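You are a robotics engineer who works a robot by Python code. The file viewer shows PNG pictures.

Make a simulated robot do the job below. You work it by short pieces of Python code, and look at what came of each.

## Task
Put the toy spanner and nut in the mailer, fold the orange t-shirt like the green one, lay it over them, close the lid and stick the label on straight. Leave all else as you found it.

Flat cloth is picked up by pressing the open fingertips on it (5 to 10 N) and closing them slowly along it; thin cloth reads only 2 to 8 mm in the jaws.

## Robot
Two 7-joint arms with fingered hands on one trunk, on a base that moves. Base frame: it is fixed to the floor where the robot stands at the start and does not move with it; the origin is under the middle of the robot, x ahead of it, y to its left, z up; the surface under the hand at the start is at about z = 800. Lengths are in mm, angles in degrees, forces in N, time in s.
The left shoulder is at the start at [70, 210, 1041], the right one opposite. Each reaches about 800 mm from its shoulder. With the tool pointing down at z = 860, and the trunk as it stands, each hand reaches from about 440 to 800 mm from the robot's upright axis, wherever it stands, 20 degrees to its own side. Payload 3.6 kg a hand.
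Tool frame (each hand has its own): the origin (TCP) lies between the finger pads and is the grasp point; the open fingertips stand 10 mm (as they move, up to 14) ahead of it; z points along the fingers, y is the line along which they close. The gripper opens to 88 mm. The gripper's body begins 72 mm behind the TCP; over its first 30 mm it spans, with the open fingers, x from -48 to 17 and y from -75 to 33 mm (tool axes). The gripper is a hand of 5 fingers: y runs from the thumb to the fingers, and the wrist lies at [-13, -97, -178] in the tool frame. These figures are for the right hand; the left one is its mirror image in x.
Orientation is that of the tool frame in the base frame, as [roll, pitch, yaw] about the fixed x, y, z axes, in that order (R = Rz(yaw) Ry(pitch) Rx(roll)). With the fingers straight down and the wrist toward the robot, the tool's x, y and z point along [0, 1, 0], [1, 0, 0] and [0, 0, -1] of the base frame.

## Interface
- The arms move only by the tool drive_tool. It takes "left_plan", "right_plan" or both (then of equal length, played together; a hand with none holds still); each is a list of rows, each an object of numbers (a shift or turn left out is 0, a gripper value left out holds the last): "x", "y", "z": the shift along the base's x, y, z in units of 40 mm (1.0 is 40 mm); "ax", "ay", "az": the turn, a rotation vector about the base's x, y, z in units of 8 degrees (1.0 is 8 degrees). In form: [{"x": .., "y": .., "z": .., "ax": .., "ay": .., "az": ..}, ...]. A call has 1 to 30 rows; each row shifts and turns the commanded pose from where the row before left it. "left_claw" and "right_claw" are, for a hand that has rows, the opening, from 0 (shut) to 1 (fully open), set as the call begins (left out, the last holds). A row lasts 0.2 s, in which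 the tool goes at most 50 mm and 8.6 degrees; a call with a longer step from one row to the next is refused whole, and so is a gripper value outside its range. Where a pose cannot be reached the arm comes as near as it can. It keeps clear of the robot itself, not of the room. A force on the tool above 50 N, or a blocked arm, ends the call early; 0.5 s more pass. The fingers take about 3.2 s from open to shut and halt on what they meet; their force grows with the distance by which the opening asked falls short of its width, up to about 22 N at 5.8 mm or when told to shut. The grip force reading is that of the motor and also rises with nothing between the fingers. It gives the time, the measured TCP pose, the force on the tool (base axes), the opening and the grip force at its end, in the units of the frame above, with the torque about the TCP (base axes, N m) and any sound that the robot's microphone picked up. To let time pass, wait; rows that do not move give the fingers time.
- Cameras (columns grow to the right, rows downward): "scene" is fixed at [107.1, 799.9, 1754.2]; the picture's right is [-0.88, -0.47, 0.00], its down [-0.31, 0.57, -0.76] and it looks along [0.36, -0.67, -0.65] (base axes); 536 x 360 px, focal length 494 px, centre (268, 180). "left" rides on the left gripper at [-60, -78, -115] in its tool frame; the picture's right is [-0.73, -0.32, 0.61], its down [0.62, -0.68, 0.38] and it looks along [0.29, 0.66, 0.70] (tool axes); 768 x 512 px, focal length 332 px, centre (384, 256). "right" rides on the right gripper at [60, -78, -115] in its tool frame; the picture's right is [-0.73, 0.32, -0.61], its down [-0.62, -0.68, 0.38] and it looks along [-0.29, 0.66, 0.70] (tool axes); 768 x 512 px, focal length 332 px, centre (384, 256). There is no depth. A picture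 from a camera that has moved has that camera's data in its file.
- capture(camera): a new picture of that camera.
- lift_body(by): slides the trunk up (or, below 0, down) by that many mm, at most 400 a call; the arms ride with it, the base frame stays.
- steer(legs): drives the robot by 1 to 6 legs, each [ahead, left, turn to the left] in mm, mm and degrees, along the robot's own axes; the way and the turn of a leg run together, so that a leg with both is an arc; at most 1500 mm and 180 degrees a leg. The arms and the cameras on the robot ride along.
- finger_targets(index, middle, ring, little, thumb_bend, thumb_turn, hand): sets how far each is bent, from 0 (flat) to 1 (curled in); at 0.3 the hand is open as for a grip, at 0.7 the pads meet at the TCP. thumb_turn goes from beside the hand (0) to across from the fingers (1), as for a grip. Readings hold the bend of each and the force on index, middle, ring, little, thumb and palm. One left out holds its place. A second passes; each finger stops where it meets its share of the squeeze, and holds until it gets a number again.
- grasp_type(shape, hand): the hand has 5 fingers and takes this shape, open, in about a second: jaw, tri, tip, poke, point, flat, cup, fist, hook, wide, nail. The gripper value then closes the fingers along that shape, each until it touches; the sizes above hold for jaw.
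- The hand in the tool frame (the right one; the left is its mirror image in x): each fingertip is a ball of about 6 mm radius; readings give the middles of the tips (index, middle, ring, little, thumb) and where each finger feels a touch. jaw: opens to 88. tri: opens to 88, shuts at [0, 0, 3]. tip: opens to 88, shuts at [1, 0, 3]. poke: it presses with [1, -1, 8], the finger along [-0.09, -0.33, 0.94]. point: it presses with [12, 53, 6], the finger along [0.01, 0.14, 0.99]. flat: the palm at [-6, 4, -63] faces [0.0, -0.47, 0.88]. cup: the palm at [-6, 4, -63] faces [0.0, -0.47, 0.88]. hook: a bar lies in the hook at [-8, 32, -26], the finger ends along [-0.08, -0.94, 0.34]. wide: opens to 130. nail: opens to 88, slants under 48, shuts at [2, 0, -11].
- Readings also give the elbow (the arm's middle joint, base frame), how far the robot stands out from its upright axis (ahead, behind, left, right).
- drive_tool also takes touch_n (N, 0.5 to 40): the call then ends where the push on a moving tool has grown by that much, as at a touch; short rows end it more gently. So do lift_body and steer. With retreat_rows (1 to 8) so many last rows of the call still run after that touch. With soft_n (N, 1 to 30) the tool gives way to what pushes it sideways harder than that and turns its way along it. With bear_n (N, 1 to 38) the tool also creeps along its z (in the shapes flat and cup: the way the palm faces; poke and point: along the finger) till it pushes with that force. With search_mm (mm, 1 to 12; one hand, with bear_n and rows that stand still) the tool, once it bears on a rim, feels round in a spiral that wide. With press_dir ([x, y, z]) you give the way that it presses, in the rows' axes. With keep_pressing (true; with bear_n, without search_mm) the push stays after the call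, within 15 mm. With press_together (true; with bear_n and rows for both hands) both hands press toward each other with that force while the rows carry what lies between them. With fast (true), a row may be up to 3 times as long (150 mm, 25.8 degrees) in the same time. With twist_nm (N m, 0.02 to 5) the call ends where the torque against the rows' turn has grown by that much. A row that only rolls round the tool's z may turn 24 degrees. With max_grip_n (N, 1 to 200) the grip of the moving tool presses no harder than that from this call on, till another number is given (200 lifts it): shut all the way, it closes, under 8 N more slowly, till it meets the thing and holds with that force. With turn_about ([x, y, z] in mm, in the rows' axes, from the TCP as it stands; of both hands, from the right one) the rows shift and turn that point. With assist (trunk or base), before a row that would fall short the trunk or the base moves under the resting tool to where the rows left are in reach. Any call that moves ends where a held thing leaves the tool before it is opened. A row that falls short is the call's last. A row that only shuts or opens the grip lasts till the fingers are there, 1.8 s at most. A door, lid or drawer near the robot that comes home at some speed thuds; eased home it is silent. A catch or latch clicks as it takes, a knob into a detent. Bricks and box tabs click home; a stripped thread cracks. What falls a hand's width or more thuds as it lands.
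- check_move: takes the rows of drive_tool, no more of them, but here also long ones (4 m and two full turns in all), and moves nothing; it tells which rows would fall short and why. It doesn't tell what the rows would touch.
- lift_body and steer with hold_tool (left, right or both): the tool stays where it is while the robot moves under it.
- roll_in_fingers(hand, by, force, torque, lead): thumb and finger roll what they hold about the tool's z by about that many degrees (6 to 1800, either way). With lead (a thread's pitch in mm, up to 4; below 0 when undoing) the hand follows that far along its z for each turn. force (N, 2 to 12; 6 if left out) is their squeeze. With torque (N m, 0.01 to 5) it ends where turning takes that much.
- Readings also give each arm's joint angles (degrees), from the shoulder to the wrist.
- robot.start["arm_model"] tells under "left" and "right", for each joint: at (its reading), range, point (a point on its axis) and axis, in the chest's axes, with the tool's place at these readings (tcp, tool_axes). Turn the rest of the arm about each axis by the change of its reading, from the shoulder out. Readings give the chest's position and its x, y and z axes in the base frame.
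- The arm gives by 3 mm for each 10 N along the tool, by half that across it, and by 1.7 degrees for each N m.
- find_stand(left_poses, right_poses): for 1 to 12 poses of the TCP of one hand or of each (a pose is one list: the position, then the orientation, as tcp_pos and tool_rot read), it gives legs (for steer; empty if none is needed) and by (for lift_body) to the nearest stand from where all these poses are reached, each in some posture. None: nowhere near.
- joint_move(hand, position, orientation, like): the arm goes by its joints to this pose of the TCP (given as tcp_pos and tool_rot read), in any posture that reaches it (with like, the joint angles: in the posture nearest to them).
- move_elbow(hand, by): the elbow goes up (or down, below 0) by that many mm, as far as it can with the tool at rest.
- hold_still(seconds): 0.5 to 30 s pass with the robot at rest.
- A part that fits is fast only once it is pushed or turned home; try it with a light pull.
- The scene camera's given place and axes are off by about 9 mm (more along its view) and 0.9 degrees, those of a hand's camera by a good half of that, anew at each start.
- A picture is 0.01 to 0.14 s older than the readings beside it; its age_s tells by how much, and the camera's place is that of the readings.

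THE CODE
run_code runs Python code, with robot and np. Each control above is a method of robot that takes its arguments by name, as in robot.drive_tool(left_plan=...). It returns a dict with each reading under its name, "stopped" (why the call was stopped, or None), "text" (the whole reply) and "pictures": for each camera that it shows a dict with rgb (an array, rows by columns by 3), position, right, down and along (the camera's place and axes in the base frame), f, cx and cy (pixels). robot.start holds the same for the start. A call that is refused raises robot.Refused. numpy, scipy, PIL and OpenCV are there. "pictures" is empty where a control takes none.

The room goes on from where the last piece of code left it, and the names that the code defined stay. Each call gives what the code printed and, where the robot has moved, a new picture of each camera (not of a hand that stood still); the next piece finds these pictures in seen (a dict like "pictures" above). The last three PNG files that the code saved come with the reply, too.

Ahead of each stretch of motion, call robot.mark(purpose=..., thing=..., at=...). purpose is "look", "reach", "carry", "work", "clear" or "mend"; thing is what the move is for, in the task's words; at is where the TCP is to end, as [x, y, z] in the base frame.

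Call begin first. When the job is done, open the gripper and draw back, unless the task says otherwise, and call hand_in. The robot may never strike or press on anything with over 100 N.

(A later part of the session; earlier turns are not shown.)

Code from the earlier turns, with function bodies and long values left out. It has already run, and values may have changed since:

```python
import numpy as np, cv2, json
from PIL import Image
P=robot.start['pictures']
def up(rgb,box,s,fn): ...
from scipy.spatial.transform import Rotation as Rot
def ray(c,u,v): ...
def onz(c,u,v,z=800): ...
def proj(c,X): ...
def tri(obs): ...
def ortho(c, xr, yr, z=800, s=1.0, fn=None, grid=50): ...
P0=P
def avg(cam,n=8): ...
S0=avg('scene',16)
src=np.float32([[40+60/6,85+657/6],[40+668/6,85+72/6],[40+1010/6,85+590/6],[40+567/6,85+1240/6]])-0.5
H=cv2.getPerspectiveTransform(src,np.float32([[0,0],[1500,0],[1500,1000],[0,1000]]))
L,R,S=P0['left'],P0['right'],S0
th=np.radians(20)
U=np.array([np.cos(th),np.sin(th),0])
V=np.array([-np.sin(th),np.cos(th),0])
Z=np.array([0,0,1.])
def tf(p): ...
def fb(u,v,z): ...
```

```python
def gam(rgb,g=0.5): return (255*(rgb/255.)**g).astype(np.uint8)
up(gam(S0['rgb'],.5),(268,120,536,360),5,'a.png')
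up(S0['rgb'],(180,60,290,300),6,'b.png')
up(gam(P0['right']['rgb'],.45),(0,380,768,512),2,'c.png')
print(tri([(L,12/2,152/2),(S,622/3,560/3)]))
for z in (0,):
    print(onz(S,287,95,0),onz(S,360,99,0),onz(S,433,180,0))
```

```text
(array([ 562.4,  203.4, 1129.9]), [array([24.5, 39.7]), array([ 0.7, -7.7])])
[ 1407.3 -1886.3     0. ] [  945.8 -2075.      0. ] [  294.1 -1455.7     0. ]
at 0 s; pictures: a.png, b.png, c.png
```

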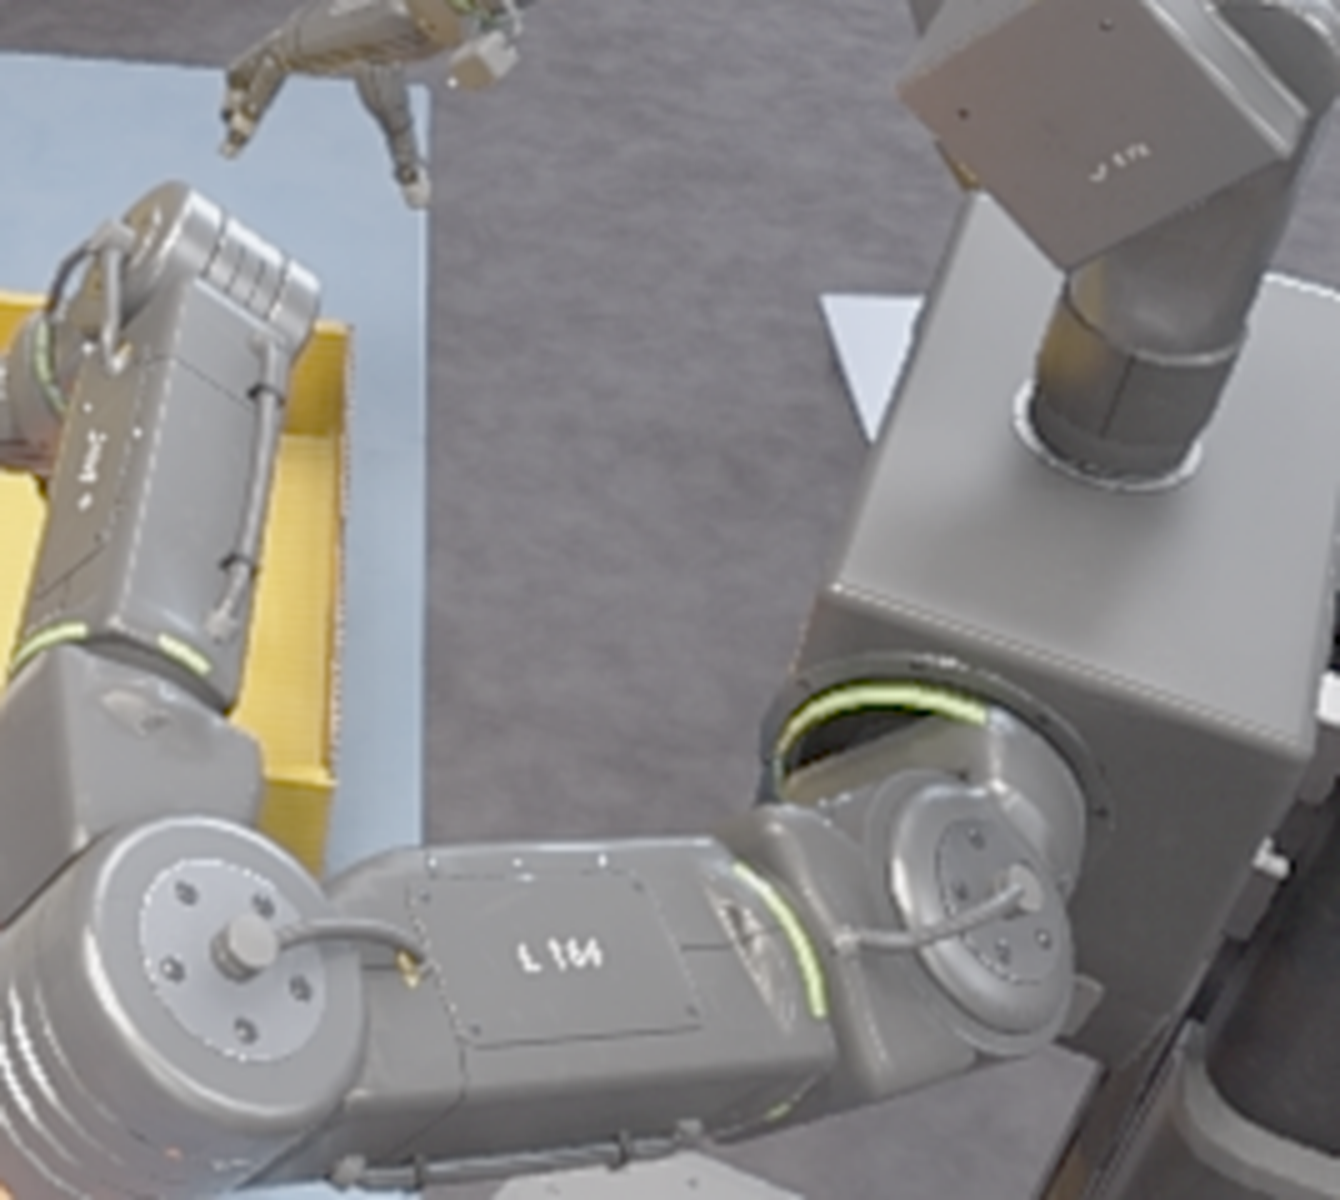

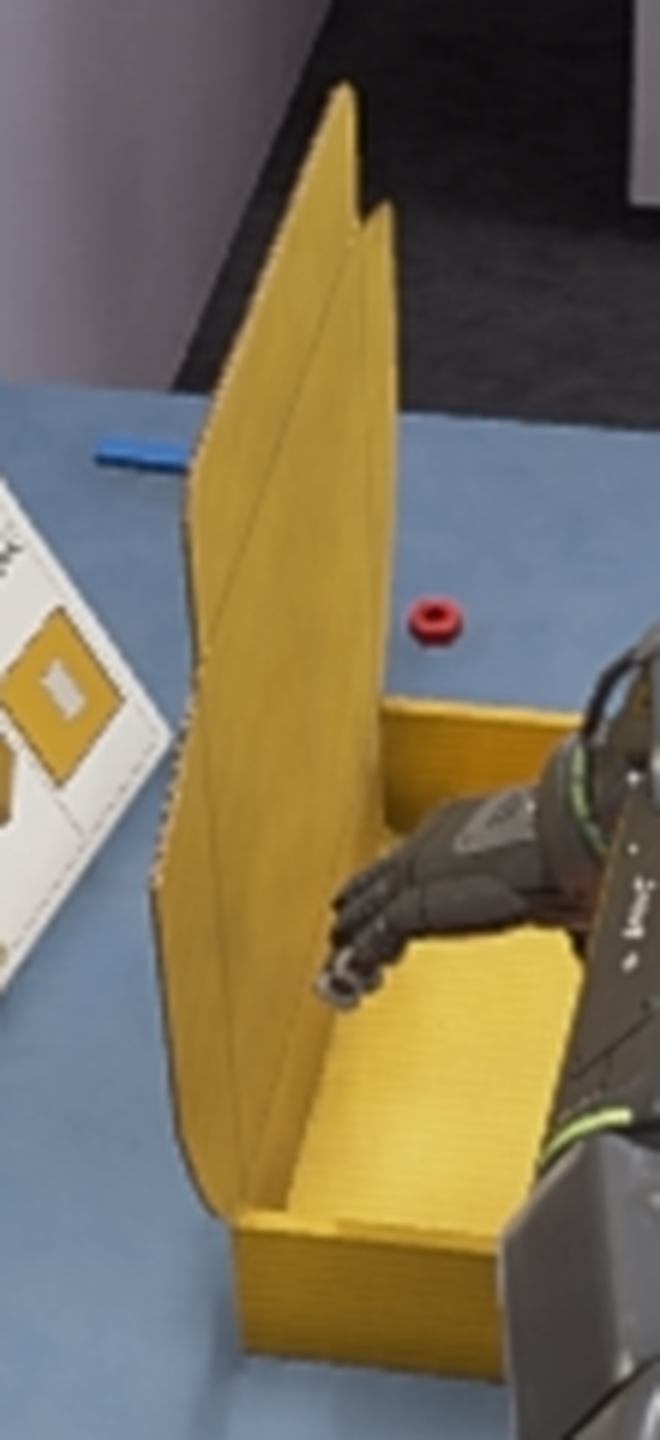

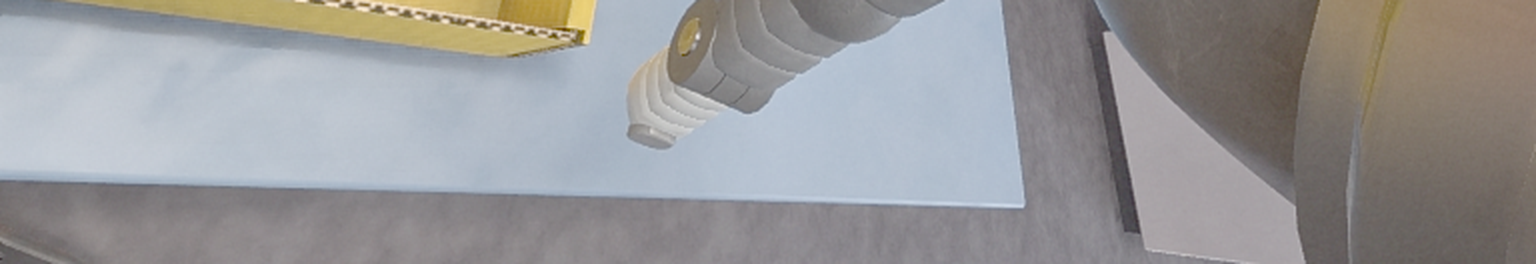

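```python
from scipy.optimize import least_squares
from scipy.spatial.transform import Slerp
AM=robot.start['arm_model']
def rodr(a,t):
    K=np.array([[0,-a[2],a[1]],[a[2],0,-a[0]],[-a[1],a[0],0]]);return np.eye(3)+np.sin(t)*K+(1-np.cos(t))*K@K
MD={h:dict(at=np.array(AM[h]['at']),rng=np.array(AM[h]['range']),pt=np.array(AM[h]['point']),ax=np.array([np.array(a)/np.linalg.norm(a) for a in AM[h]['axis']]),tcp=np.array(AM[h]['tcp']),R=np.array(AM[h]['tool_axes']).T) for h in AM}
def fk(h,q):
    m=MD[h];Rm=np.eye(3);t=np.zeros(3);pts=[]
    for i in range(7):
        pts.append(Rm@m['pt'][i]+t)
        r=rodr(m['ax'][i],np.radians(q[i]-m['at'][i]));t=t+Rm@(m['pt'][i]-r@m['pt'][i]);Rm=Rm@r
    return Rm@m['tcp']+t,Rm@m['R'],np.array(pts)
def ik(h,p,Rt,q0=None,w=0.02):
    m=MD[h];q0=m['at'] if q0 is None else np.array(q0);lo,hi=m['rng'].T;mid=(lo+hi)/2
    def f(q):
        a,b,_=fk(h,q);return np.r_[a-p,200*Rot.from_matrix(b@Rt.T).as_rotvec(),w*(q-q0)*.3,w*60*((q-mid)/(hi-mid))**5]
    s=least_squares(f,np.clip(q0,lo+.1,hi-.1),bounds=(lo,hi),max_nfev=60);return s.x,np.linalg.norm(s.fun[:6])
Rd=np.array([[0,1,0],[1,0,0],[0,0,-1.]])
def Rz(a):return rodr([0,0,1],np.radians(a))
def Ry(a):return rodr([0,1,0],np.radians(a))
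def Rx(a):return rodr([1,0,0],np.radians(a))
TH=20.
def ot(yaw=0,pitch=0,roll=0): return Rz(yaw)@Ry(-pitch)@Rx(roll)@Rd   # in table frame
T2B=Rz(TH)
def rpy(Rb): return list(map(float,Rot.from_matrix(Rb).as_euler('xyz',degrees=True)))
def ikt(h,p,Rt,stand,q0=None):
    # stand=(u,v,heading rel. table,chest z)
    Q=Rz(stand[2]);return ik(h,Q.T@(np.array(p,float)-np.array([stand[0],stand[1],stand[3]])),Q.T@Rt,q0)
for st in [(-10,-380,0,1041),(-10,-380,0,1140),(-10,-450,0,1100),(-10,-330,-20,1100)]:
    print('stand',st)
    for n,p,o in [('sp90',(760,-600,805),ot(90)),('sp-90',(760,-600,805),ot(-90)),('nut0',(596,-472,805),ot(0)),('nut45',(596,-472,805),ot(45)),('box90',(470,-190,815),ot(90)),('box45',(470,-190,815),ot(45)),('box0',(470,-190,815),ot(0))]:
        q,e=ikt('right',p,o,st);print('  ',n,q,round(e,1))
```

```text
stand (-10, -380, 0, 1041)
   sp90 [  85.8   13.6 -101.2   11.2  137.3  -69.2  -98.4] 87.7
   sp-90 [  85.3   -1.4 -100.4   11.1   61.8  -78.8  105.8] 68.8
   nut0 [  96.3   29.1 -109.6   91.9   57.7  -59.5   76.6] 0.0
   nut45 [ 86.   35.7 -94.8  83.8  84.8 -45.8   4.7] 0.0
   box90 [ 83.7  -1.5 -90.5  69.6  98.3 -52.9 -23.7] 0.0
   box45 [  91.8   -1.9 -101.    84.9   63.3  -53.6   53.8] 0.0
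   box0 [ 104.   -17.5 -113.8   77.8   71.   -70.3  103.1] 0.0
stand (-10, -380, 0, 1140)
   sp90 [  77.1   13.   -98.3   11.2  135.7  -60.7 -103.2] 99.2
   sp-90 [ 75.6  -0.8 -88.8  11.1  48.  -71.  110.4] 81.2
   nut0 [  80.5   27.3 -105.2   84.9   44.1  -56.2   78.3] 0.0
   nut45 [ 75.2  32.4 -95.8  76.5  79.7 -36.9   1.8] 0.0
   box90 [ 71.8  -3.8 -91.7  62.1  92.3 -47.9 -30.8] 0.0
   box45 [  75.9   -2.9 -100.8   78.4   48.9  -51.    52.1] 0.0
   box0 [  84.7  -17.7 -113.7   70.8   53.3  -71.6  103.3] 0.0
stand (-10, -450, 0, 1100)
   sp90 [  80.7    7.7 -102.1   11.2  138.7  -61.7  -96.9] 88.7
   sp-90 [ 79.7  -6.6 -95.8  11.1  56.  -75.9 113.1] 83.1
   nut0 [  88.2   16.6 -109.4   82.    51.7  -59.5   82.9] 0.0
   nut45 [ 80.3  24.3 -96.8  76.7  76.  -41.2  12.7] 0.0
   box90 [ 75.4 -18.8 -89.5  44.4  96.5 -51.5 -34. ] 0.0
   box45 [ 77.2 -16.  -95.7  63.7  54.2 -54.3  45.9] 0.0
   box0 [ 71.5 -23.  -91.   60.9  34.9 -81.   87.8] 17.4
stand (-10, -330, -20, 1100)
   sp90 [  79.7   -4.8  -89.5   11.2  122.6  -56.1 -103.1] 152.1
   sp-90 [ 77.7 -16.5 -85.3  11.1  40.2 -63.8 106.4] 128.5
   nut0 [  82.2    4.6 -101.1   65.4   56.8  -51.2   56.1] 0.0
   nut45 [ 76.    4.5 -87.4  49.8  94.  -47.9 -26.1] 0.0
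   box90 [ 73.9 -23.  -90.   48.2 101.  -56.2 -47. ] 5.0
   box45 [ 74.4 -18.3 -94.3  69.3  58.2 -52.2  30.5] 0.0
   box0 [ 66.2 -23.  -90.   72.3  30.3 -79.6  77.1] 15.4
at 0 s; pictures: none, as the robot has not moved
```

```python
ST={'r':robot.start}
def upd(r):
    ST['r']=r; return r
def pose(h,r=None):
    r=r or ST['r'];return T2B.T@np.array(r[h+'_tcp_pos'],float),T2B.T@Rot.from_euler('xyz',r[h+'_tool_rot'],degrees=True).as_matrix()
def stand(r=None):
    r=r or ST['r'];x,y,hd=r['robot x, y, heading'];p=T2B.T@np.array([x,y,0]);return np.array([p[0],p[1],hd-TH,r['chest position'][2]])
def ypr(Rt):
    e=Rot.from_matrix(Rt@Rd.T).as_euler('ZYX',degrees=True);return np.array([e[0],-e[1],e[2]])
def show(r=None,hs=('left','right')):
    r=r or ST['r']
    snd=[l for l in r['text'].split('\n') if 'sound' in l.lower() or 'heard' in l.lower() or 'click' in l.lower()]
    print('t',r['time'],'stopped:',r['stopped'],'stand',stand(r),snd)
    for h in hs:
        p,Rt=pose(h,r)
        print(' ',h,p,'ypr',ypr(Rt),'F',T2B.T@np.array(r[h+'_contact_force']),'w',r[h+'_grip_width'],'gf',r[h+'_finger_force'],r[h+'_shape'],'ff',r[h+'_finger forces'],'q',np.round(r[h+'_joint angles']),'el',T2B.T@np.array(r[h+'_elbow']))
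def mark(purpose,thing,at): robot.mark(purpose=purpose,thing=thing,at=[float(round(a,1)) for a in T2B@np.array(at,float)])
def leg_to(u,v,hd=0):
    s=stand();d=Rz(s[2]).T@np.array([u-s[0],v-s[1],0]);t=np.radians(hd-s[2])
    if abs(t)>1e-3:
        M=np.array([[np.sin(t),-(1-np.cos(t))],[1-np.cos(t),np.sin(t)]])/t;a=np.linalg.solve(M,d[:2])
    else:a=d[:2]
    return [float(a[0]),float(a[1]),float(hd-s[2])]
def tc(c):
    c=dict(c)
    for k in ('position','right','down','along'): c[k]=T2B.T@np.array(c[k],float)
    return c
def cam(name,n=1): return tc(avg(name,n))
lg=leg_to(-5,-400,0);print(lg)
mark('reach','toy spanner',(425,-569,996))
r=upd(robot.steer(legs=[lg]));show();print(r['text'])
```

```text
[68.52127713254752, -396.7356507818852, 20.2]
t 2.9 stopped: None stand [   0.1 -408.     0.1 1040.9] []
  left [ 455.5 -260.1  999. ] ypr [-0.1 -0.2  0.2] F [ 0.5 -0.9  0.8] w 87.7 gf 0.1 jaw ff [0.1, 0.0, 0.0, 0.0, 0.0, 0.0] q [ 125.   52. -101.  126.   82.  -81.   75.] el [ 247.1   23.9 1158. ]
  right [ 425.9 -579.5  995.4] ypr [-0.1 -0.1  0. ] F [-0.1  0.3  0.7] w 87.7 gf 0.0 jaw ff [0.1, 0.0, 0.0, 0.0, 0.0, 0.1] q [ 129.   57. -103.  133.   83.  -81.   76.] el [ 218.1 -862.6 1155. ]
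time: 2.9
left_tcp_pos: [517.0, -88.6, 999.0]
left_tool_rot: [-179.8, -0.2, 109.9]
left_contact_force: [0.8, -0.7, 0.8]
left_ft_torque: [0.09, 0.15, 0.05]
left_grip_width: 87.7
left_finger_force: 0.1
left_shape: jaw
left_bend: [0.3, 0.3, 0.3, 0.3, 0.3, 0.97]
left_finger forces: [0.1, 0.0, 0.0, 0.0, 0.0, 0.0]
left_fingertips: [[-4.6, 49.3, 2.2], [8.7, 50.1, 2.8], [22.5, 49.6, 0.0], [36.3, 47.8, -15.6], [-0.1, -50.2, 0.4]]
left_joint angles: [124.7, 51.6, -100.6, 126.2, 81.5, -81.0, 75.4]
left_elbow: [224.0, 107.0, 1158.0]
right_tcp_pos: [598.4, -398.9, 995.4]
right_tool_rot: [-179.9, 0.0, 109.9]
right_contact_force: [-0.2, 0.2, 0.7]
right_ft_torque: [-0.05, 0.0, 0.0]
right_grip_width: 87.7
right_finger_force: 0.0
right_shape: jaw
right_bend: [0.3, 0.3, 0.3, 0.3, 0.3, 0.97]
right_finger forces: [0.1, 0.0, 0.0, 0.0, 0.0, 0.1]
right_fingertips: [[4.7, 48.8, 1.9], [-9.4, 50.0, 2.8], [-23.5, 49.2, 0.3], [-36.1, 48.2, -17.6], [0.2, -50.8, 0.9]]
right_joint angles: [129.1, 57.4, -103.1, 132.9, 83.0, -80.9, 76.0]
right_elbow: [500.0, -736.0, 1155.0]
trunk travel left (down, up): [-577.0, 363.0]
robot x, y, heading: [139.6, -383.4, 20.1]
stands out: [520.0, 270.0, 500.0, 520.0]
chest position: [140.6, -384.5, 1040.9]
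chest axes: [[0.9402, 0.3405, -0.0024], [-0.3405, 0.9403, 0.0007], [0.0025, 0.0002, 1.0]]
at 3 s; pictures: scene, right, left
```

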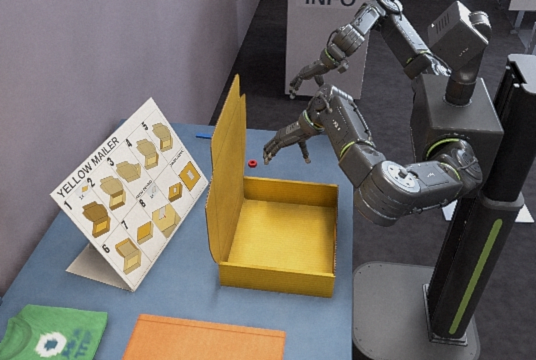

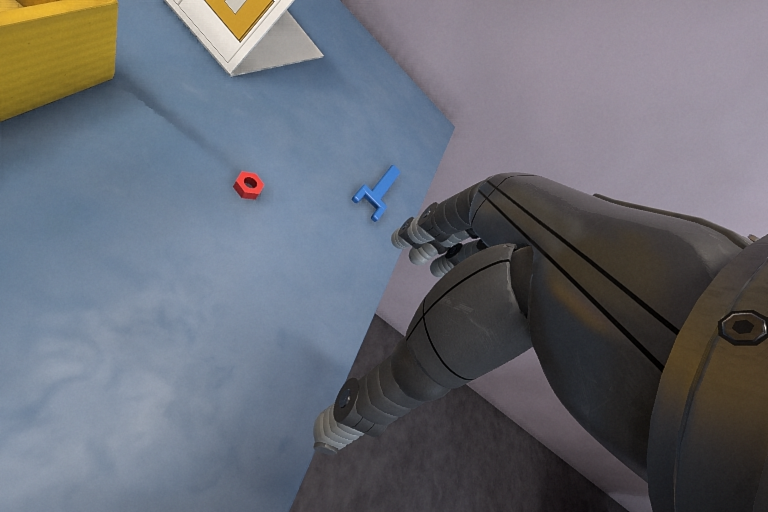

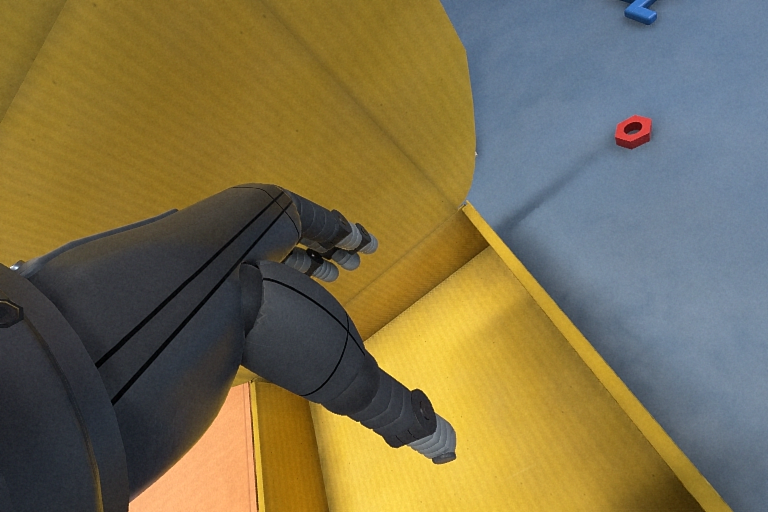

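```python
L1,R1,S1=cam('left',4),cam('right',4),cam('scene',8)
def upg(rgb,box,s,fn,step=10):
    im=Image.fromarray(rgb).crop(box); im=np.array(im.resize((im.width*s,im.height*s),Image.BICUBIC))
    for x in range(int(np.ceil(box[0]/step))*step,box[2],step):
        X=int((x-box[0])*s); cv2.line(im,(X,0),(X,8),(0,255,255),1); cv2.putText(im,str(x),(X+2,18),0,.35,(0,255,255),1)
    for y in range(int(np.ceil(box[1]/step))*step,box[3],step):
        Y=int((y-box[1])*s); cv2.line(im,(0,Y),(8,Y),(0,255,255),1); cv2.putText(im,str(y),(10,Y+4),0,.35,(0,255,255),1)
    if fn: Image.fromarray(im).save(fn)
    return im
upg(R1['rgb'],(220,150,420,230),8,'a.png')
upg(L1['rgb'],(590,0,690,160),8,'b.png')
a=ortho(R1,(550,850),(-680,-430),z=810,s=3);b=ortho(L1,(550,850),(-680,-430),z=810,s=3)
Image.fromarray(np.hstack([a,b])).save('c.png')
```

```text
at 3 s; pictures: a.png, b.png, c.png
```

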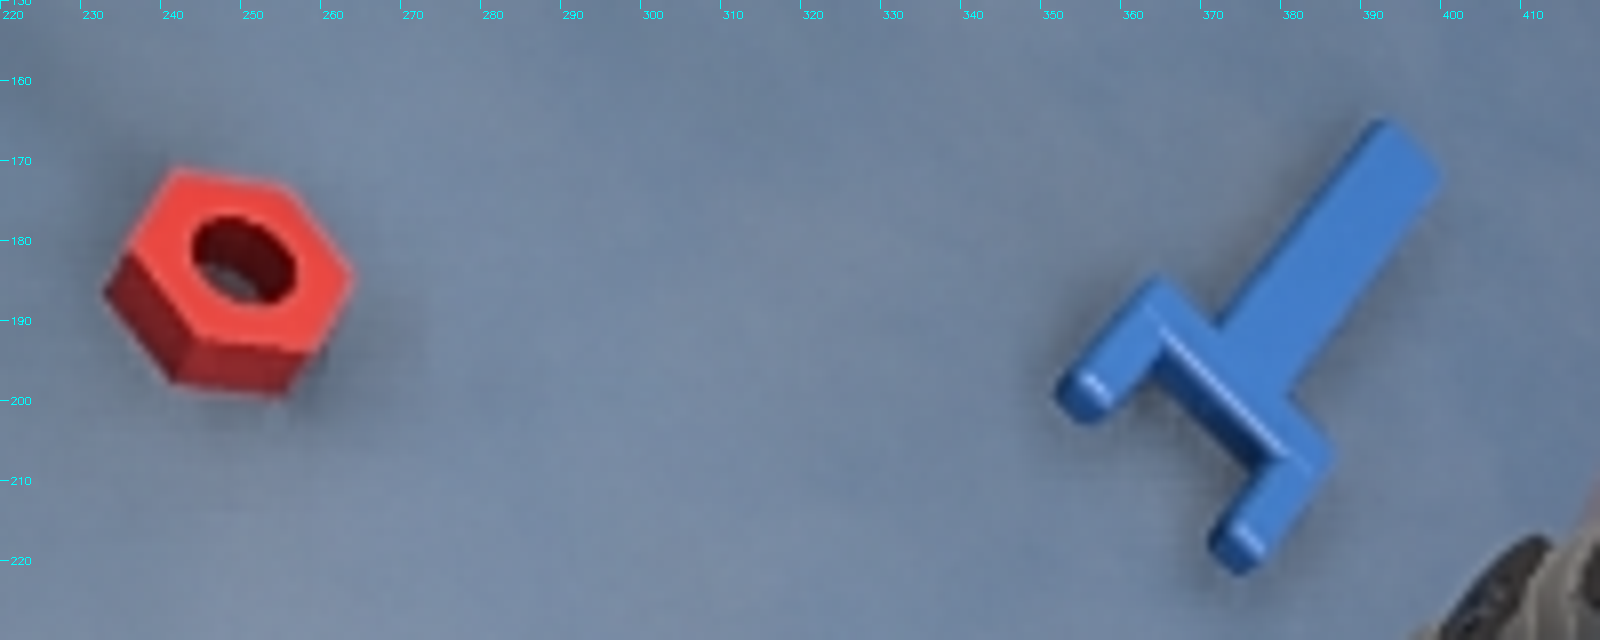

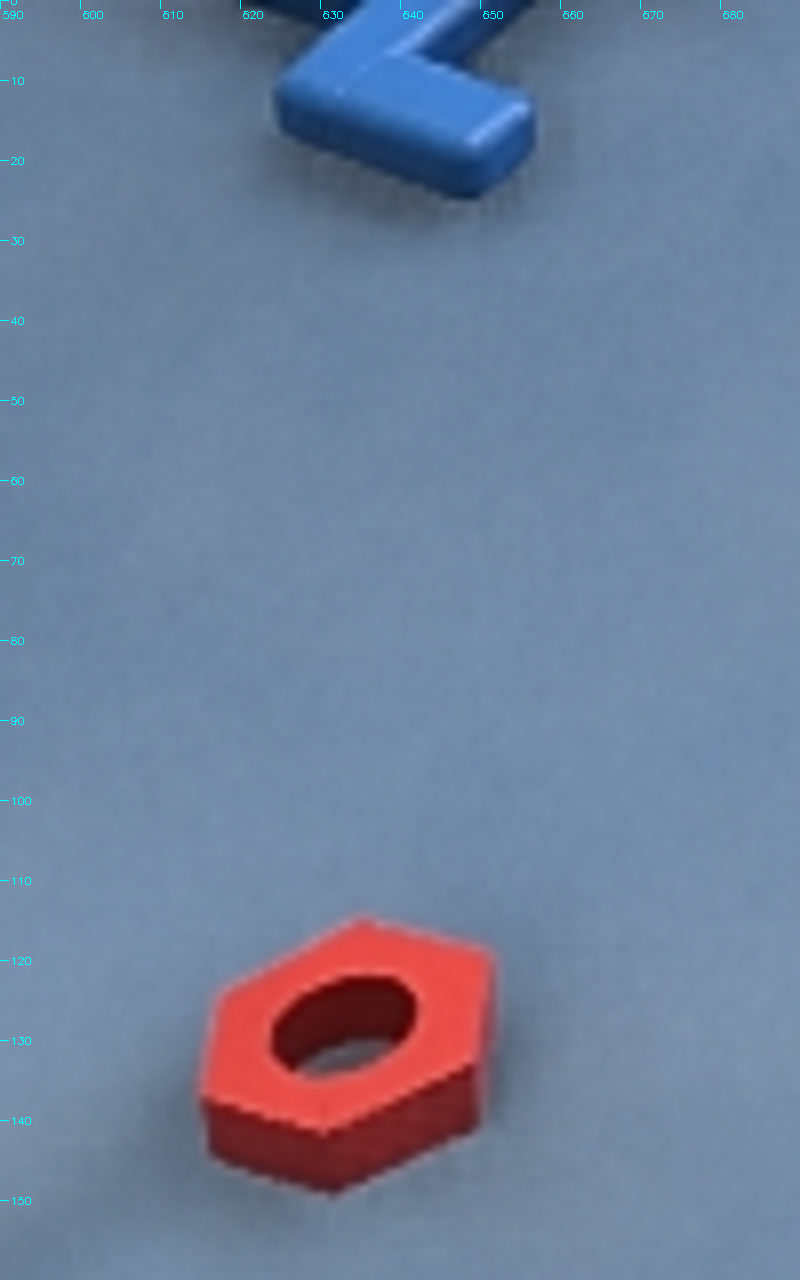

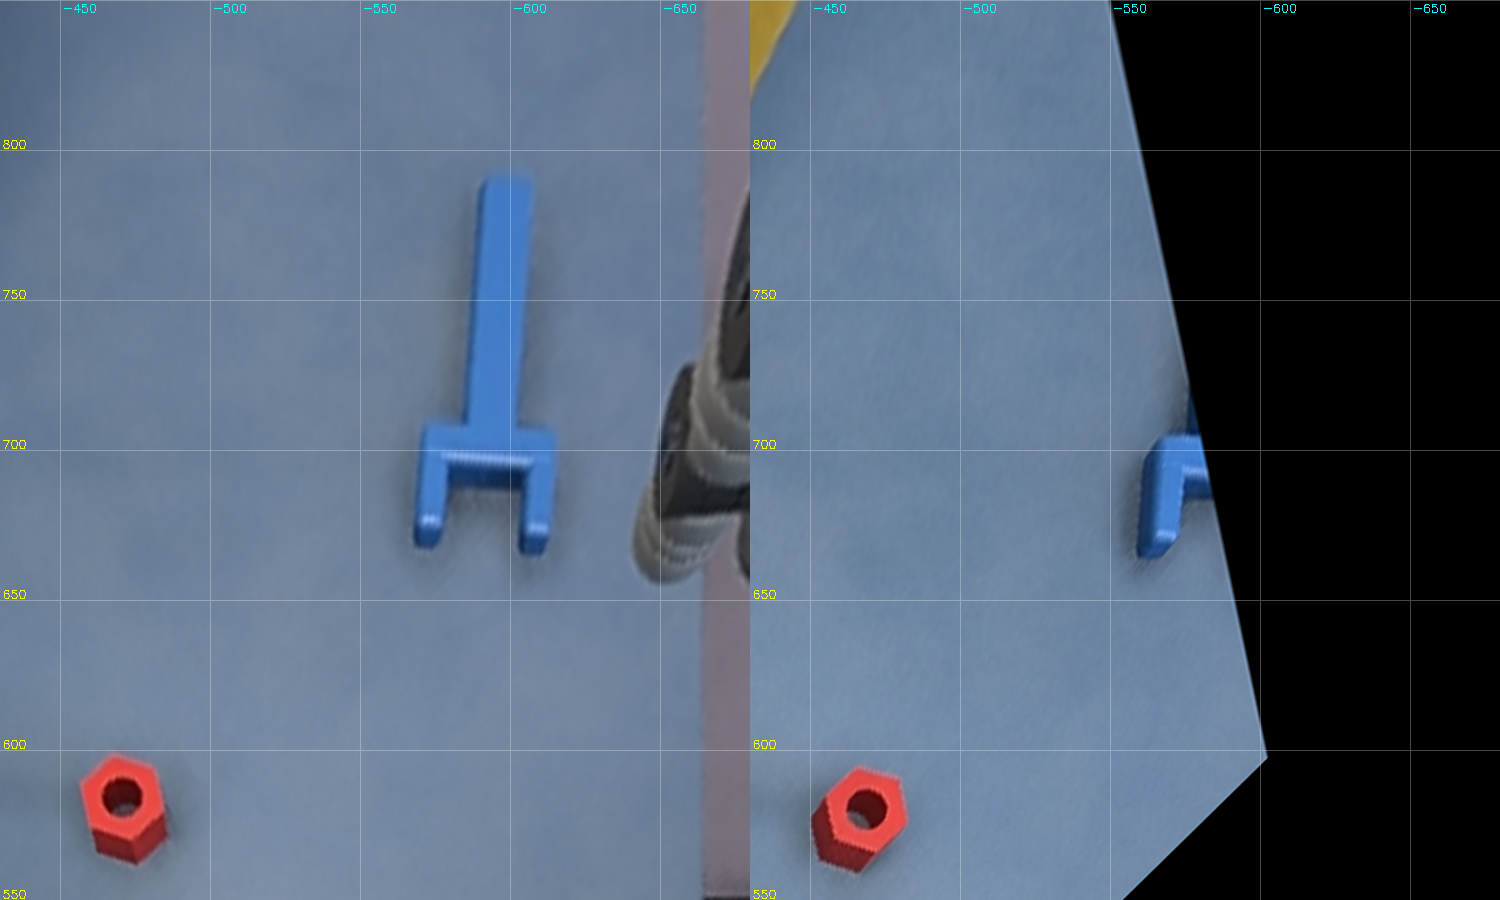

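```python
def tips(h,r=None):
    r=r or ST['r'];p,Rt=pose(h,r);return p+np.array(r[h+'_fingertips'])@Rt.T
def overlay(c,h,box,s,r=None):
    im=upg(c['rgb'],box,s,None)
    for X in tips(h,r):
        uv=proj(c,X);d=(X-c['position'])@c['along']
        cv2.circle(im,tuple(((uv-box[:2])*s).astype(int)),int(6*c['f']/d*s),(0,255,0),1)
        cv2.circle(im,tuple(((uv-box[:2])*s).astype(int)),2,(0,255,0),-1)
    return im
a=overlay(R1,'right',(290,200,480,470),4);b=overlay(L1,'left',(288,200,478,470),4)
Image.fromarray(np.hstack([a,b])).save('a.png')
for st in [(0,-408,0,1041),(0,-408,0,1000)]:
  for pit in (0,10,20,30):
    o=Ry(-pit)@ot(86.5)
    for z in (805,870):
        q,e=ikt('right',(728,-595,z),o,st);print(st,pit,z,q,round(e,1))
```

```text
(0, -408, 0, 1041) 0 805 [ 85.   11.6 -94.1  11.2 130.7 -73.4 -92.5] 51.2
(0, -408, 0, 1041) 0 870 [  91.7   11.7 -103.    11.2  139.1  -77.9  -89.6] 49.4
(0, -408, 0, 1041) 10 805 [ 84.8  11.8 -97.1  11.2 135.4 -69.4 -98.8] 30.0
(0, -408, 0, 1041) 10 870 [ 90.4  12.  -92.7  11.2 130.1 -74.9 -94.7] 27.8
(0, -408, 0, 1041) 20 805 [  83.9   12.3  -95.3   11.2  136.4  -65.6 -105.6] 9.4
(0, -408, 0, 1041) 20 870 [  89.6   12.4  -90.3   11.3  129.8  -71.2 -101. ] 6.7
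(0, -408, 0, 1041) 30 805 [ 76.6  23.8 -71.4  35.6 110.7 -56.  -99.4] 0.0
(0, -408, 0, 1041) 30 870 [ 83.2  26.1 -74.1  39.9 111.1 -59.5 -93. ] 0.0
(0, -408, 0, 1000) 0 805 [  89.7   11.6 -104.5   11.2  140.8  -76.   -91. ] 49.5
(0, -408, 0, 1000) 0 870 [  95.4   11.7 -103.8   11.2  139.8  -80.5  -87.6] 50.6
(0, -408, 0, 1000) 10 805 [ 88.5  12.  -95.8  11.2 133.4 -72.8 -96.3] 28.0
(0, -408, 0, 1000) 10 870 [ 94.5  12.  -96.5  11.2 133.4 -77.4 -92.7] 28.9
(0, -408, 0, 1000) 20 805 [  87.2   12.4  -89.4   11.3  129.3  -69.5 -102.5] 7.1
(0, -408, 0, 1000) 20 870 [ 93.4  12.4 -89.1  11.3 127.7 -74.1 -98.4] 7.5
(0, -408, 0, 1000) 30 805 [ 80.4  25.5 -72.3  39.1 109.9 -58.3 -94.8] 0.0
(0, -408, 0, 1000) 30 870 [ 88.4  26.2 -77.3  39.5 113.7 -61.8 -91. ] 0.0
at 3 s; pictures: a.png
```

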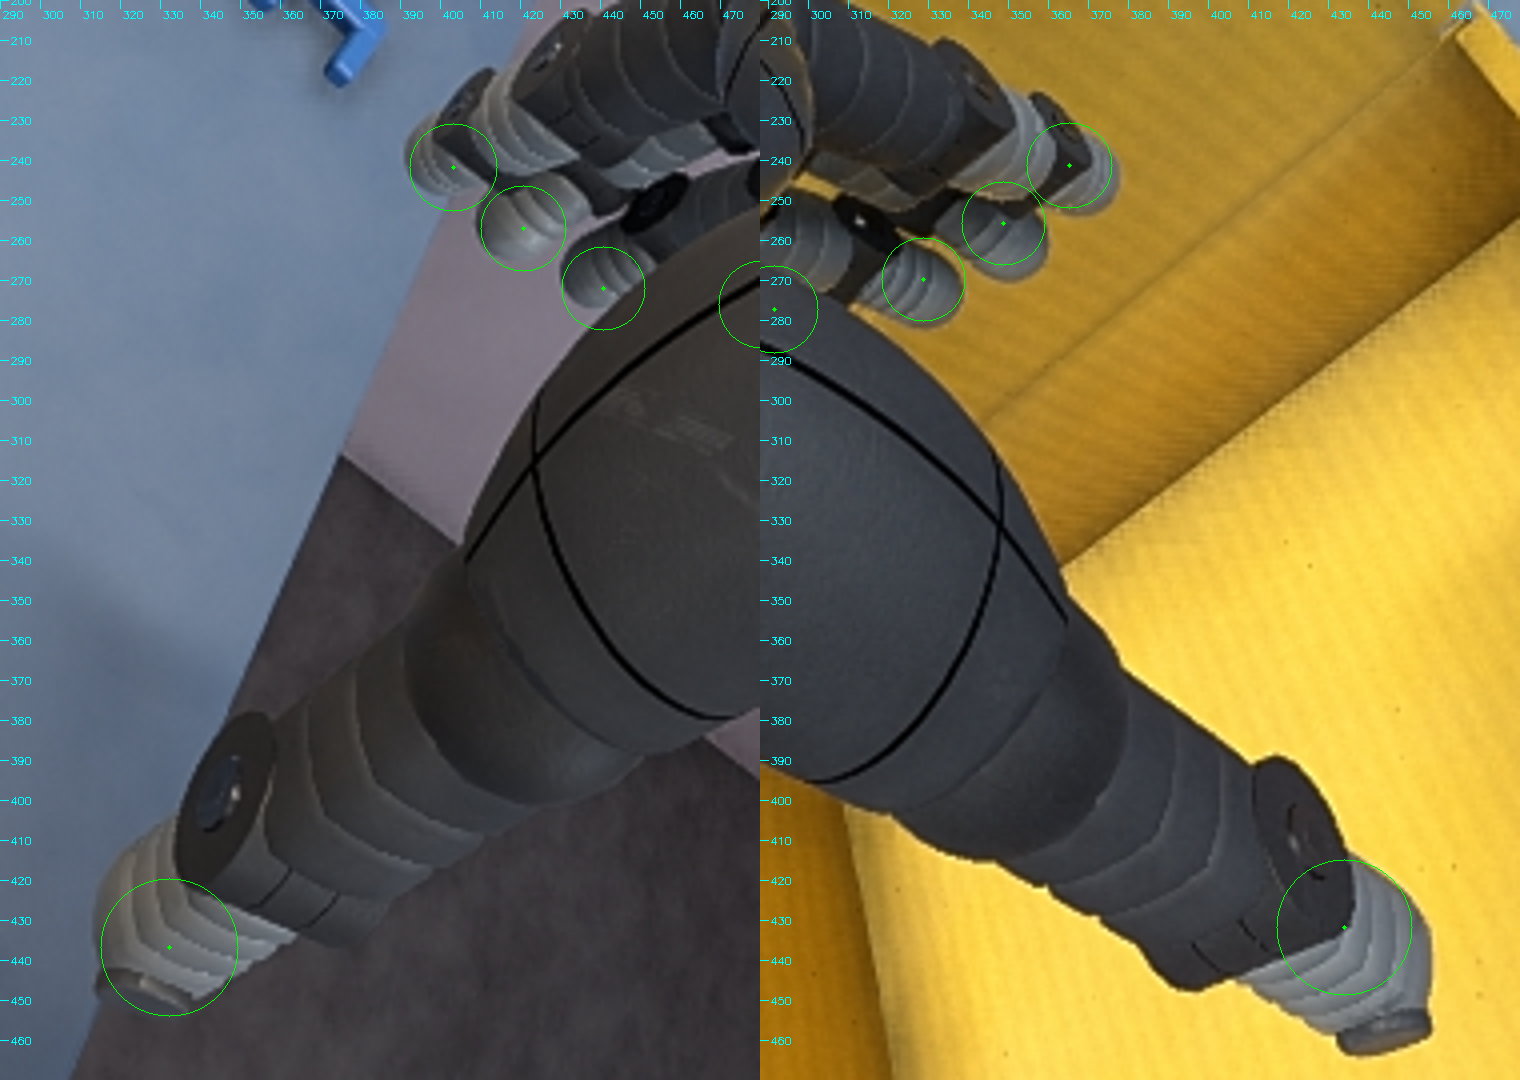

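```python
from scipy.interpolate import PchipInterpolator
def dense(h,wps,start=None,rad=30):
    p0,R0=start or pose(h);Ps=[p0];Rs=[R0]
    for w in wps:
        Ps.append(np.array(w[0],float));Rs.append(Rs[-1] if len(w)<2 or w[1] is None else w[1])
    Ps=np.array(Ps);RR=Rot.from_matrix(np.array(Rs))
    seg=np.array([max(np.linalg.norm(Ps[i+1]-Ps[i]),5.8*np.degrees((RR[i+1]*RR[i].inv()).magnitude()),1e-3) for i in range(len(Ps)-1)])
    s=np.r_[0,np.cumsum(seg)];n=400;t=np.linspace(0,s[-1],n)
    k=np.interp(t,s,np.arange(len(s)))
    P=np.stack([np.interp(t,s,Ps[:,j]) for j in range(3)],1)
    Rm=Slerp(s,RR)(np.clip(t,0,s[-1]))
    if rad and len(wps)>1:
        w=int(min(n//4,max(1,rad/s[-1]*n)));pad=np.vstack([2*P[0]-P[w:0:-1],P,2*P[-1]-P[-2:-w-2:-1]])
        P=np.stack([np.convolve(pad[:,j],np.ones(2*w+1)/(2*w+1),'valid') for j in range(3)],1)
    return P,Rm,s[-1]
def prof(n,ease=True):
    v=np.ones(n)
    if ease and n>=4: v[0]=v[-1]=.5
    if ease and n>=8: v[0]=v[-1]=.35;v[1]=v[-2]=.75
    return np.r_[0,np.cumsum(v)]/v.sum()
def torows(P,Rs):
    rows=[]
    for i in range(len(P)-1):
        d=T2B@(P[i+1]-P[i])/40;a=T2B@np.degrees(Rot.from_matrix(Rs[i+1]@Rs[i].T).as_rotvec())/8
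        rows.append(dict(zip(('x','y','z','ax','ay','az'),map(float,np.r_[d,a]))))
    return rows
def plan(left=None,right=None,step=44,n=None,ease=True,rad=30,starts={}):
    D={h:dense(h,w,starts.get(h),rad) for h,w in (('left',left),('right',right)) if w is not None}
    Lm=max(d[2] for d in D.values())
    if n is None:
        n=1
        while np.diff(prof(n,ease)).max()*Lm>step:n+=1
    f=prof(n,ease)*399;out={};ps={}
    for h,(P,Rm,_) in D.items():
        Pp=np.stack([np.interp(f,np.arange(400),P[:,j]) for j in range(3)],1)
        Rs=Slerp(np.arange(400),Rm)(np.clip(f,0,399)).as_matrix()
        out[h+'_plan']=torows(Pp,Rs);ps[h]=(Pp,Rs)
    ST['ps']=ps
    return out
def chk(pl):
    r=robot.check_move(**pl);print('check:',r['text'][:700]);return r
def go(pl,**kw):
    n=len(next(iter(pl.values())));i=0
    m=int(np.ceil(n/30));cuts=np.linspace(0,n,m+1).round().astype(int)
    for a,b in zip(cuts[:-1],cuts[1:]):
        r=upd(robot.drive_tool(**{k:v[a:b] for k,v in pl.items()},**kw))
        if r['stopped']:break
    show(hs=[k[:-5] for k in pl]);
    ex=[l for l in r['text'].split('\n') if not l.startswith(('left_','right_','time','trunk','robot x','stands','chest'))]
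    if ex:print('  >>',ex)
    return r
st=(70,-408,0,1041)
for n,h,p,o in [('sp','right',(726,-595,805),ot(86.5)),('sp up','right',(726,-595,880),ot(86.5)),('nut','right',(583,-470,805),ot(35)),('box','right',(450,-200,812),ot(70)),('box','right',(450,-200,812),ot(50)),('boxup','right',(450,-200,930),ot(60)),('boxn','right',(450,-140,812),ot(50)),('park','left',(440,30,1050),ot(45,15)),('park','left',(440,30,1050),ot(30,15))]:
    q,e=ikt(h,p,o,st);print(n,q,round(e,1))
pl=plan(left=[((400,-120,1030),ot(20,10)),((370,30,1050),ot(40,15))],right=[((656,-595,880),ot(86.5))]);print(len(pl['left_plan']));chk(pl)
```

```text
sp [  86.7   13.9 -109.7   15.   146.5  -81.   -92. ] 1.3
sp up [  98.9   16.4 -128.9   24.2  164.   -81.   -88.6] 2.0
nut [  90.8   40.5 -102.   111.    59.6  -50.9   47.7] 0.0
box [ 89.8  -1.  -99.2  97.6  66.4 -49.7  38.6] 0.0
box [  95.    -5.1 -103.5  100.4   57.1  -57.4   69.4] 0.0
boxup [110.6  -1.7 -96.3  98.9  82.2 -53.   49.2] 0.0
boxn [ 89.7 -15.2 -99.2  86.3  57.6 -60.2  62.9] 0.0
park [ 31.5 131.7 -15.6 134.6  77.7 -67.6  84.1] 0.0
park [ 47.3 124.1 -26.2 133.8  79.2 -63.4  63.6] 0.0
14
check: left hand would fall short: row 7, 8, 9, 10, 11, 12, 13, 14 (row 7: joint 1, 6 at its end (1 is at the shoulder); short by 18.0 mm and 2.0 degrees; another posture of the arm reaches the last pose; with assist the robot looks for a place from which the rows are in reach)
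left fingertips at the last pose, as now bent (base frame): [[364.0, 194.0, 1062.0], [353.0, 202.0, 1061.0], [340.0, 208.0, 1064.0], [326.0, 210.0, 1079.0], [312.0, 113.0, 1037.0]]
right fingertips at the last pose, as now bent (base frame): [[800.0, -289.0, 878.0], [814.0, -284.0, 877.0], [827.0, -280.0, 880.0], [840.0, -278.0, 896.0], [833.0, -382.0, 879.0]]
at 3 s; pictures: scene
```

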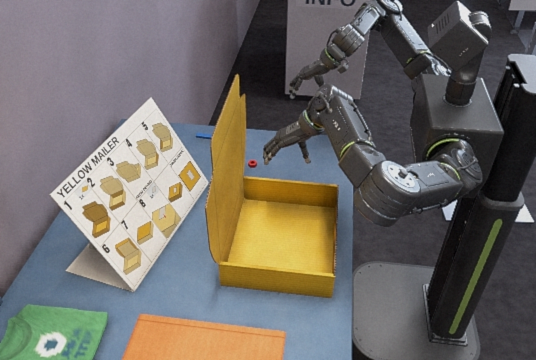

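```python
def chk(pl):
    r=robot.check_move(**pl);print('check:',[l for l in r['text'].split('\n') if 'fingertips' not in l]);return r
st=(80,-408,0,1041)
for pit in (0,5,10):
  for z in (805,880):
    q,e=ikt('right',(726,-595,z),Ry(-pit)@ot(86.5),st);print(pit,z,q,round(e,1))
for p,o in [((400,10,1010),ot(25,25)),((400,10,1030),ot(30,25)),((400,30,1030),ot(25,30))]:
    pl=plan(left=[(p,o)],right=[((646,-595,870),Ry(-8)@ot(86.5))]);print(len(pl['left_plan']));chk(pl)
```

```text
0 805 [ 86.2  21.8 -97.9  30.3 133.5 -76.8 -85.2] 0.1
0 880 [  95.5   22.9 -104.5   33.2  139.6  -80.4  -81.1] 0.1
5 805 [ 84.8  28.5 -92.3  43.4 126.4 -69.8 -81.8] 0.0
5 880 [ 94.8  29.2 -98.8  45.2 132.5 -73.5 -78.2] 0.0
10 805 [ 82.4  33.1 -87.2  52.5 120.  -64.6 -79.7] 0.0
10 880 [ 92.9  33.9 -93.4  54.1 125.9 -68.3 -76.1] 0.0
14
check: ['left hand would fall short: row 9, 10, 11, 12, 13, 14 (row 9: joint 1, 3, 6 at its end (1 is at the shoulder); short by 19.0 mm and 2.0 degrees; another posture of the arm reaches the last pose; with assist the robot looks for a place from which the rows are in reach)']
14
check: ['left hand would fall short: row 9, 10, 11, 12, 13, 14 (row 9: joint 1, 3, 6 at its end (1 is at the shoulder); short by 22.0 mm and 3.0 degrees; another posture of the arm reaches the last pose; with assist the robot looks for a place from which the rows are in reach)']
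14
check: ['left hand would fall short: row 8, 9, 10, 11, 12, 13, 14 (row 8: joint 1, 6 at its end (1 is at the shoulder); short by 8.0 mm and 1.0 degrees; another posture of the arm reaches the last pose; with assist the robot looks for a place from which the rows are in reach)']
at 3 s; pictures: scene
```

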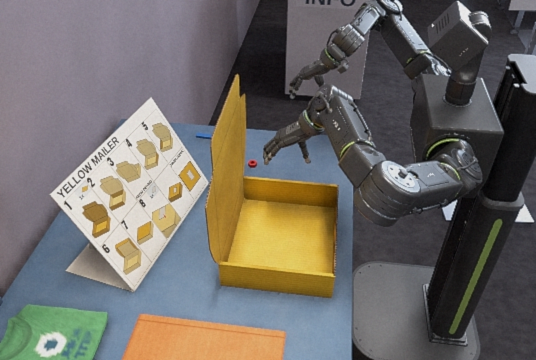

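```python
for p,o in [((410,-10,980),ot(0,25)),((410,-10,980),ot(10,30)),((410,0,960),ot(15,35)),((410,-60,980),ot(10,30)),((410,0,980),ot(-10,20)),((420,30,980),ot(10,40))]:
    pl=plan(left=[(p,o)],right=[((646,-595,870),Ry(-5)@ot(86.5))]);print(p,ypr(o),len(pl['left_plan']));chk(pl)
```

```text
(410, -10, 980) [ 0. 25.  0.] 14
check: ['every row is in reach']
(410, -10, 980) [10. 30.  0.] 14
check: ['left hand would fall short: row 10 (row 10: joint 4 at its end (1 is at the shoulder); short by 10.0 mm and 1.0 degrees; another posture of the arm reaches the last pose; with assist the robot looks for a place from which the rows are in reach)']
(410, 0, 960) [15. 35.  0.] 14
check: ['left hand would fall short: row 8, 9, 10, 11, 12, 13 (row 8: joint 4 at its end (1 is at the shoulder); short by 22.0 mm and 3.0 degrees; the last pose is in reach with the trunk moved by -100.0 mm; with assist the robot looks for a place from which the rows are in reach)']
(410, -60, 980) [10. 30.  0.] 14
check: ['left hand would fall short: row 8, 9, 10, 11, 12, 13 (row 8: joint 4 at its end (1 is at the shoulder); short by 6.0 mm and 1.0 degrees; the last pose is in reach with the trunk moved by -100.0 mm; with assist the robot looks for a place from which the rows are in reach)']
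(410, 0, 980) [-10.  20.   0.] 14
check: ['every row is in reach']
(420, 30, 980) [10. 40.  0.] 14
check: ['every row is in reach']
at 3 s; pictures: scene
```

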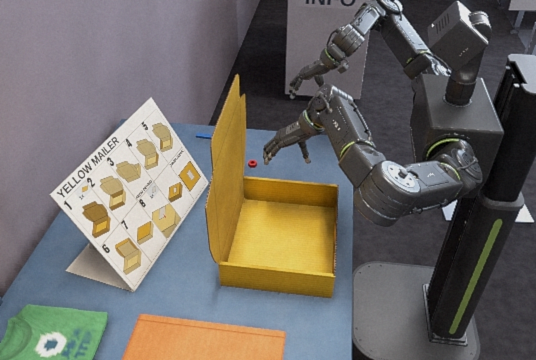

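```python
mark('reach','toy spanner',(726,-595,865))
upd(robot.grasp_type(shape='nail',hand='right'))
pl=plan(left=[((410,-10,980),ot(0,25))],right=[((646,-595,865),Ry(-5)@ot(86.5))])
r=go(pl,right_claw=0.33)
r=upd(robot.steer(legs=[[80,0,0]]));show();print(r['right_fingertips'])
```

```text
t 8.1 stopped: None stand [   0.1 -408.     0.1 1041.9] []
  left [408.7 -10.2 981.3] ypr [-0.3 25.   0. ] F [0.8 0.1 1. ] w 87.7 gf 0.0 jaw ff [0.0, 0.0, 0.0, 0.0, 0.0, 0.1] q [ 133.  114. -108.  137.   68.  -61.   27.] el [  0.6  92.4 966. ]
  right [ 646.2 -594.3  864.8] ypr [86.4  0.4 -5. ] F [1.  0.7 0.9] w 28.8 gf 0.1 nail ff [0.0, 0.0, 0.0, 0.1, 0.0, 0.1] q [ 92.  30. -96.  47. 130. -72. -78.] el [ 347.2 -747.8 1051. ]
  >> ["left joints allow a turn about the tool's z of: [80.0, -30.0]", "right joints allow a turn about the tool's z of: [170.0, -10.0]"]
t 9.8 stopped: None stand [  70.8 -411.3   -0.1 1041.9] []
  left [486.7 -10.3 981.5] ypr [-0.3 25.   0. ] F [-0.3  0.2 -0.2] w 87.7 gf 0.0 jaw ff [0.1, 0.1, 0.0, 0.0, 0.1, 0.1] q [ 133.  114. -108.  137.   68.  -61.   27.] el [ 79.4  92.4 966. ]
  right [ 724.5 -594.7  865.3] ypr [86.4  0.4 -5.1] F [1.7 0.5 1. ] w 28.8 gf 0.0 nail ff [0.0, 0.0, 0.0, 0.1, 0.0, 0.0] q [ 92.  30. -96.  47. 130. -72. -78.] el [ 425.6 -748.7 1051. ]
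[[1.5, 21.0, -9.8], [-8.4, -3.7, -39.9], [-21.1, -6.6, -46.3], [-31.8, -6.9, -51.9], [0.7, -20.5, -11.9]]
at 10 s; pictures: scene, right, left
```

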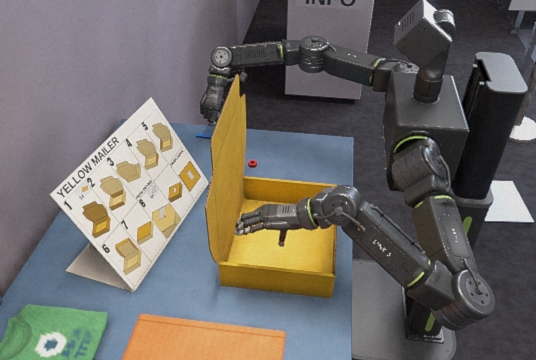

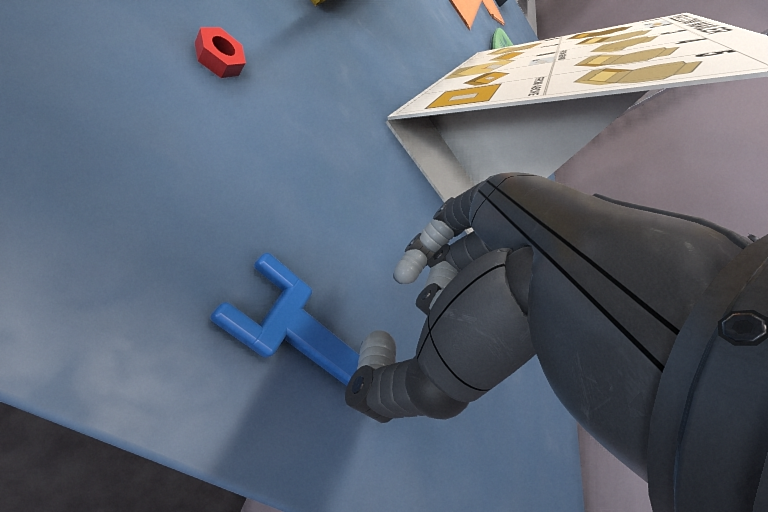

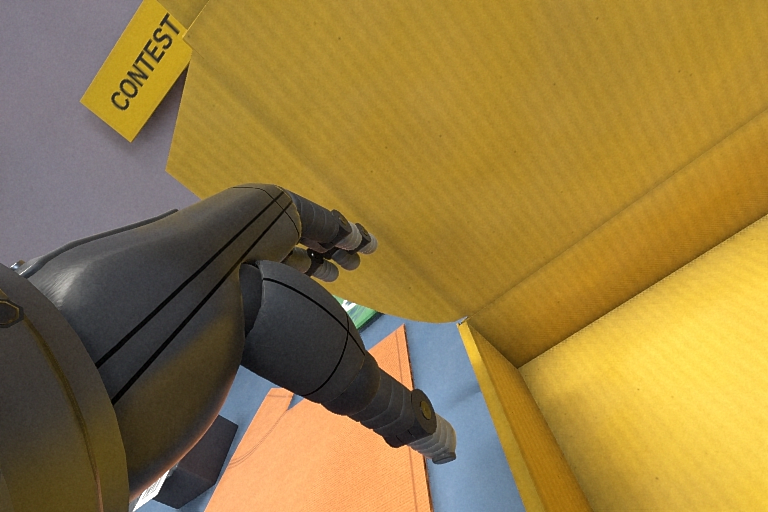

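```python
def stand(r=None):
    r=r or ST['r'];p=T2B.T@np.array(r['chest position']);a=T2B.T@np.array(r['chest axes'][0]);return np.array([p[0],p[1],np.degrees(np.arctan2(a[1],a[0])),p[2]])
print(stand())
L2,R2,S2=cam('left',4),cam('right',8),cam('scene',4)
a=ortho(R2,(550,850),(-680,-430),z=808,s=3)
for X in tips('right')[[0,4]]: cv2.circle(a,(int((-430-X[1])*3),int((850-X[0])*3)),18,(0,255,0),1)
b=ortho(R1,(550,850),(-680,-430),z=808,s=3)
Image.fromarray(np.hstack([a,b])).save('a.png')
upg(R2['rgb'],(380,0,768,130),4,'b.png',20)
upg(L2['rgb'],(110,280,450,512),4,'c.png',20)
print(tips('right'))
```

```text
[  78.8 -408.1   -0.1 1041.9]
[[ 723.4 -573.6  875.1]
 [ 729.1 -598.9  905.8]
 [ 740.9 -602.6  913.2]
 [ 751.1 -603.6  919.8]
 [ 721.5 -615.1  876.9]]
at 10 s; pictures: a.png, b.png, c.png
```

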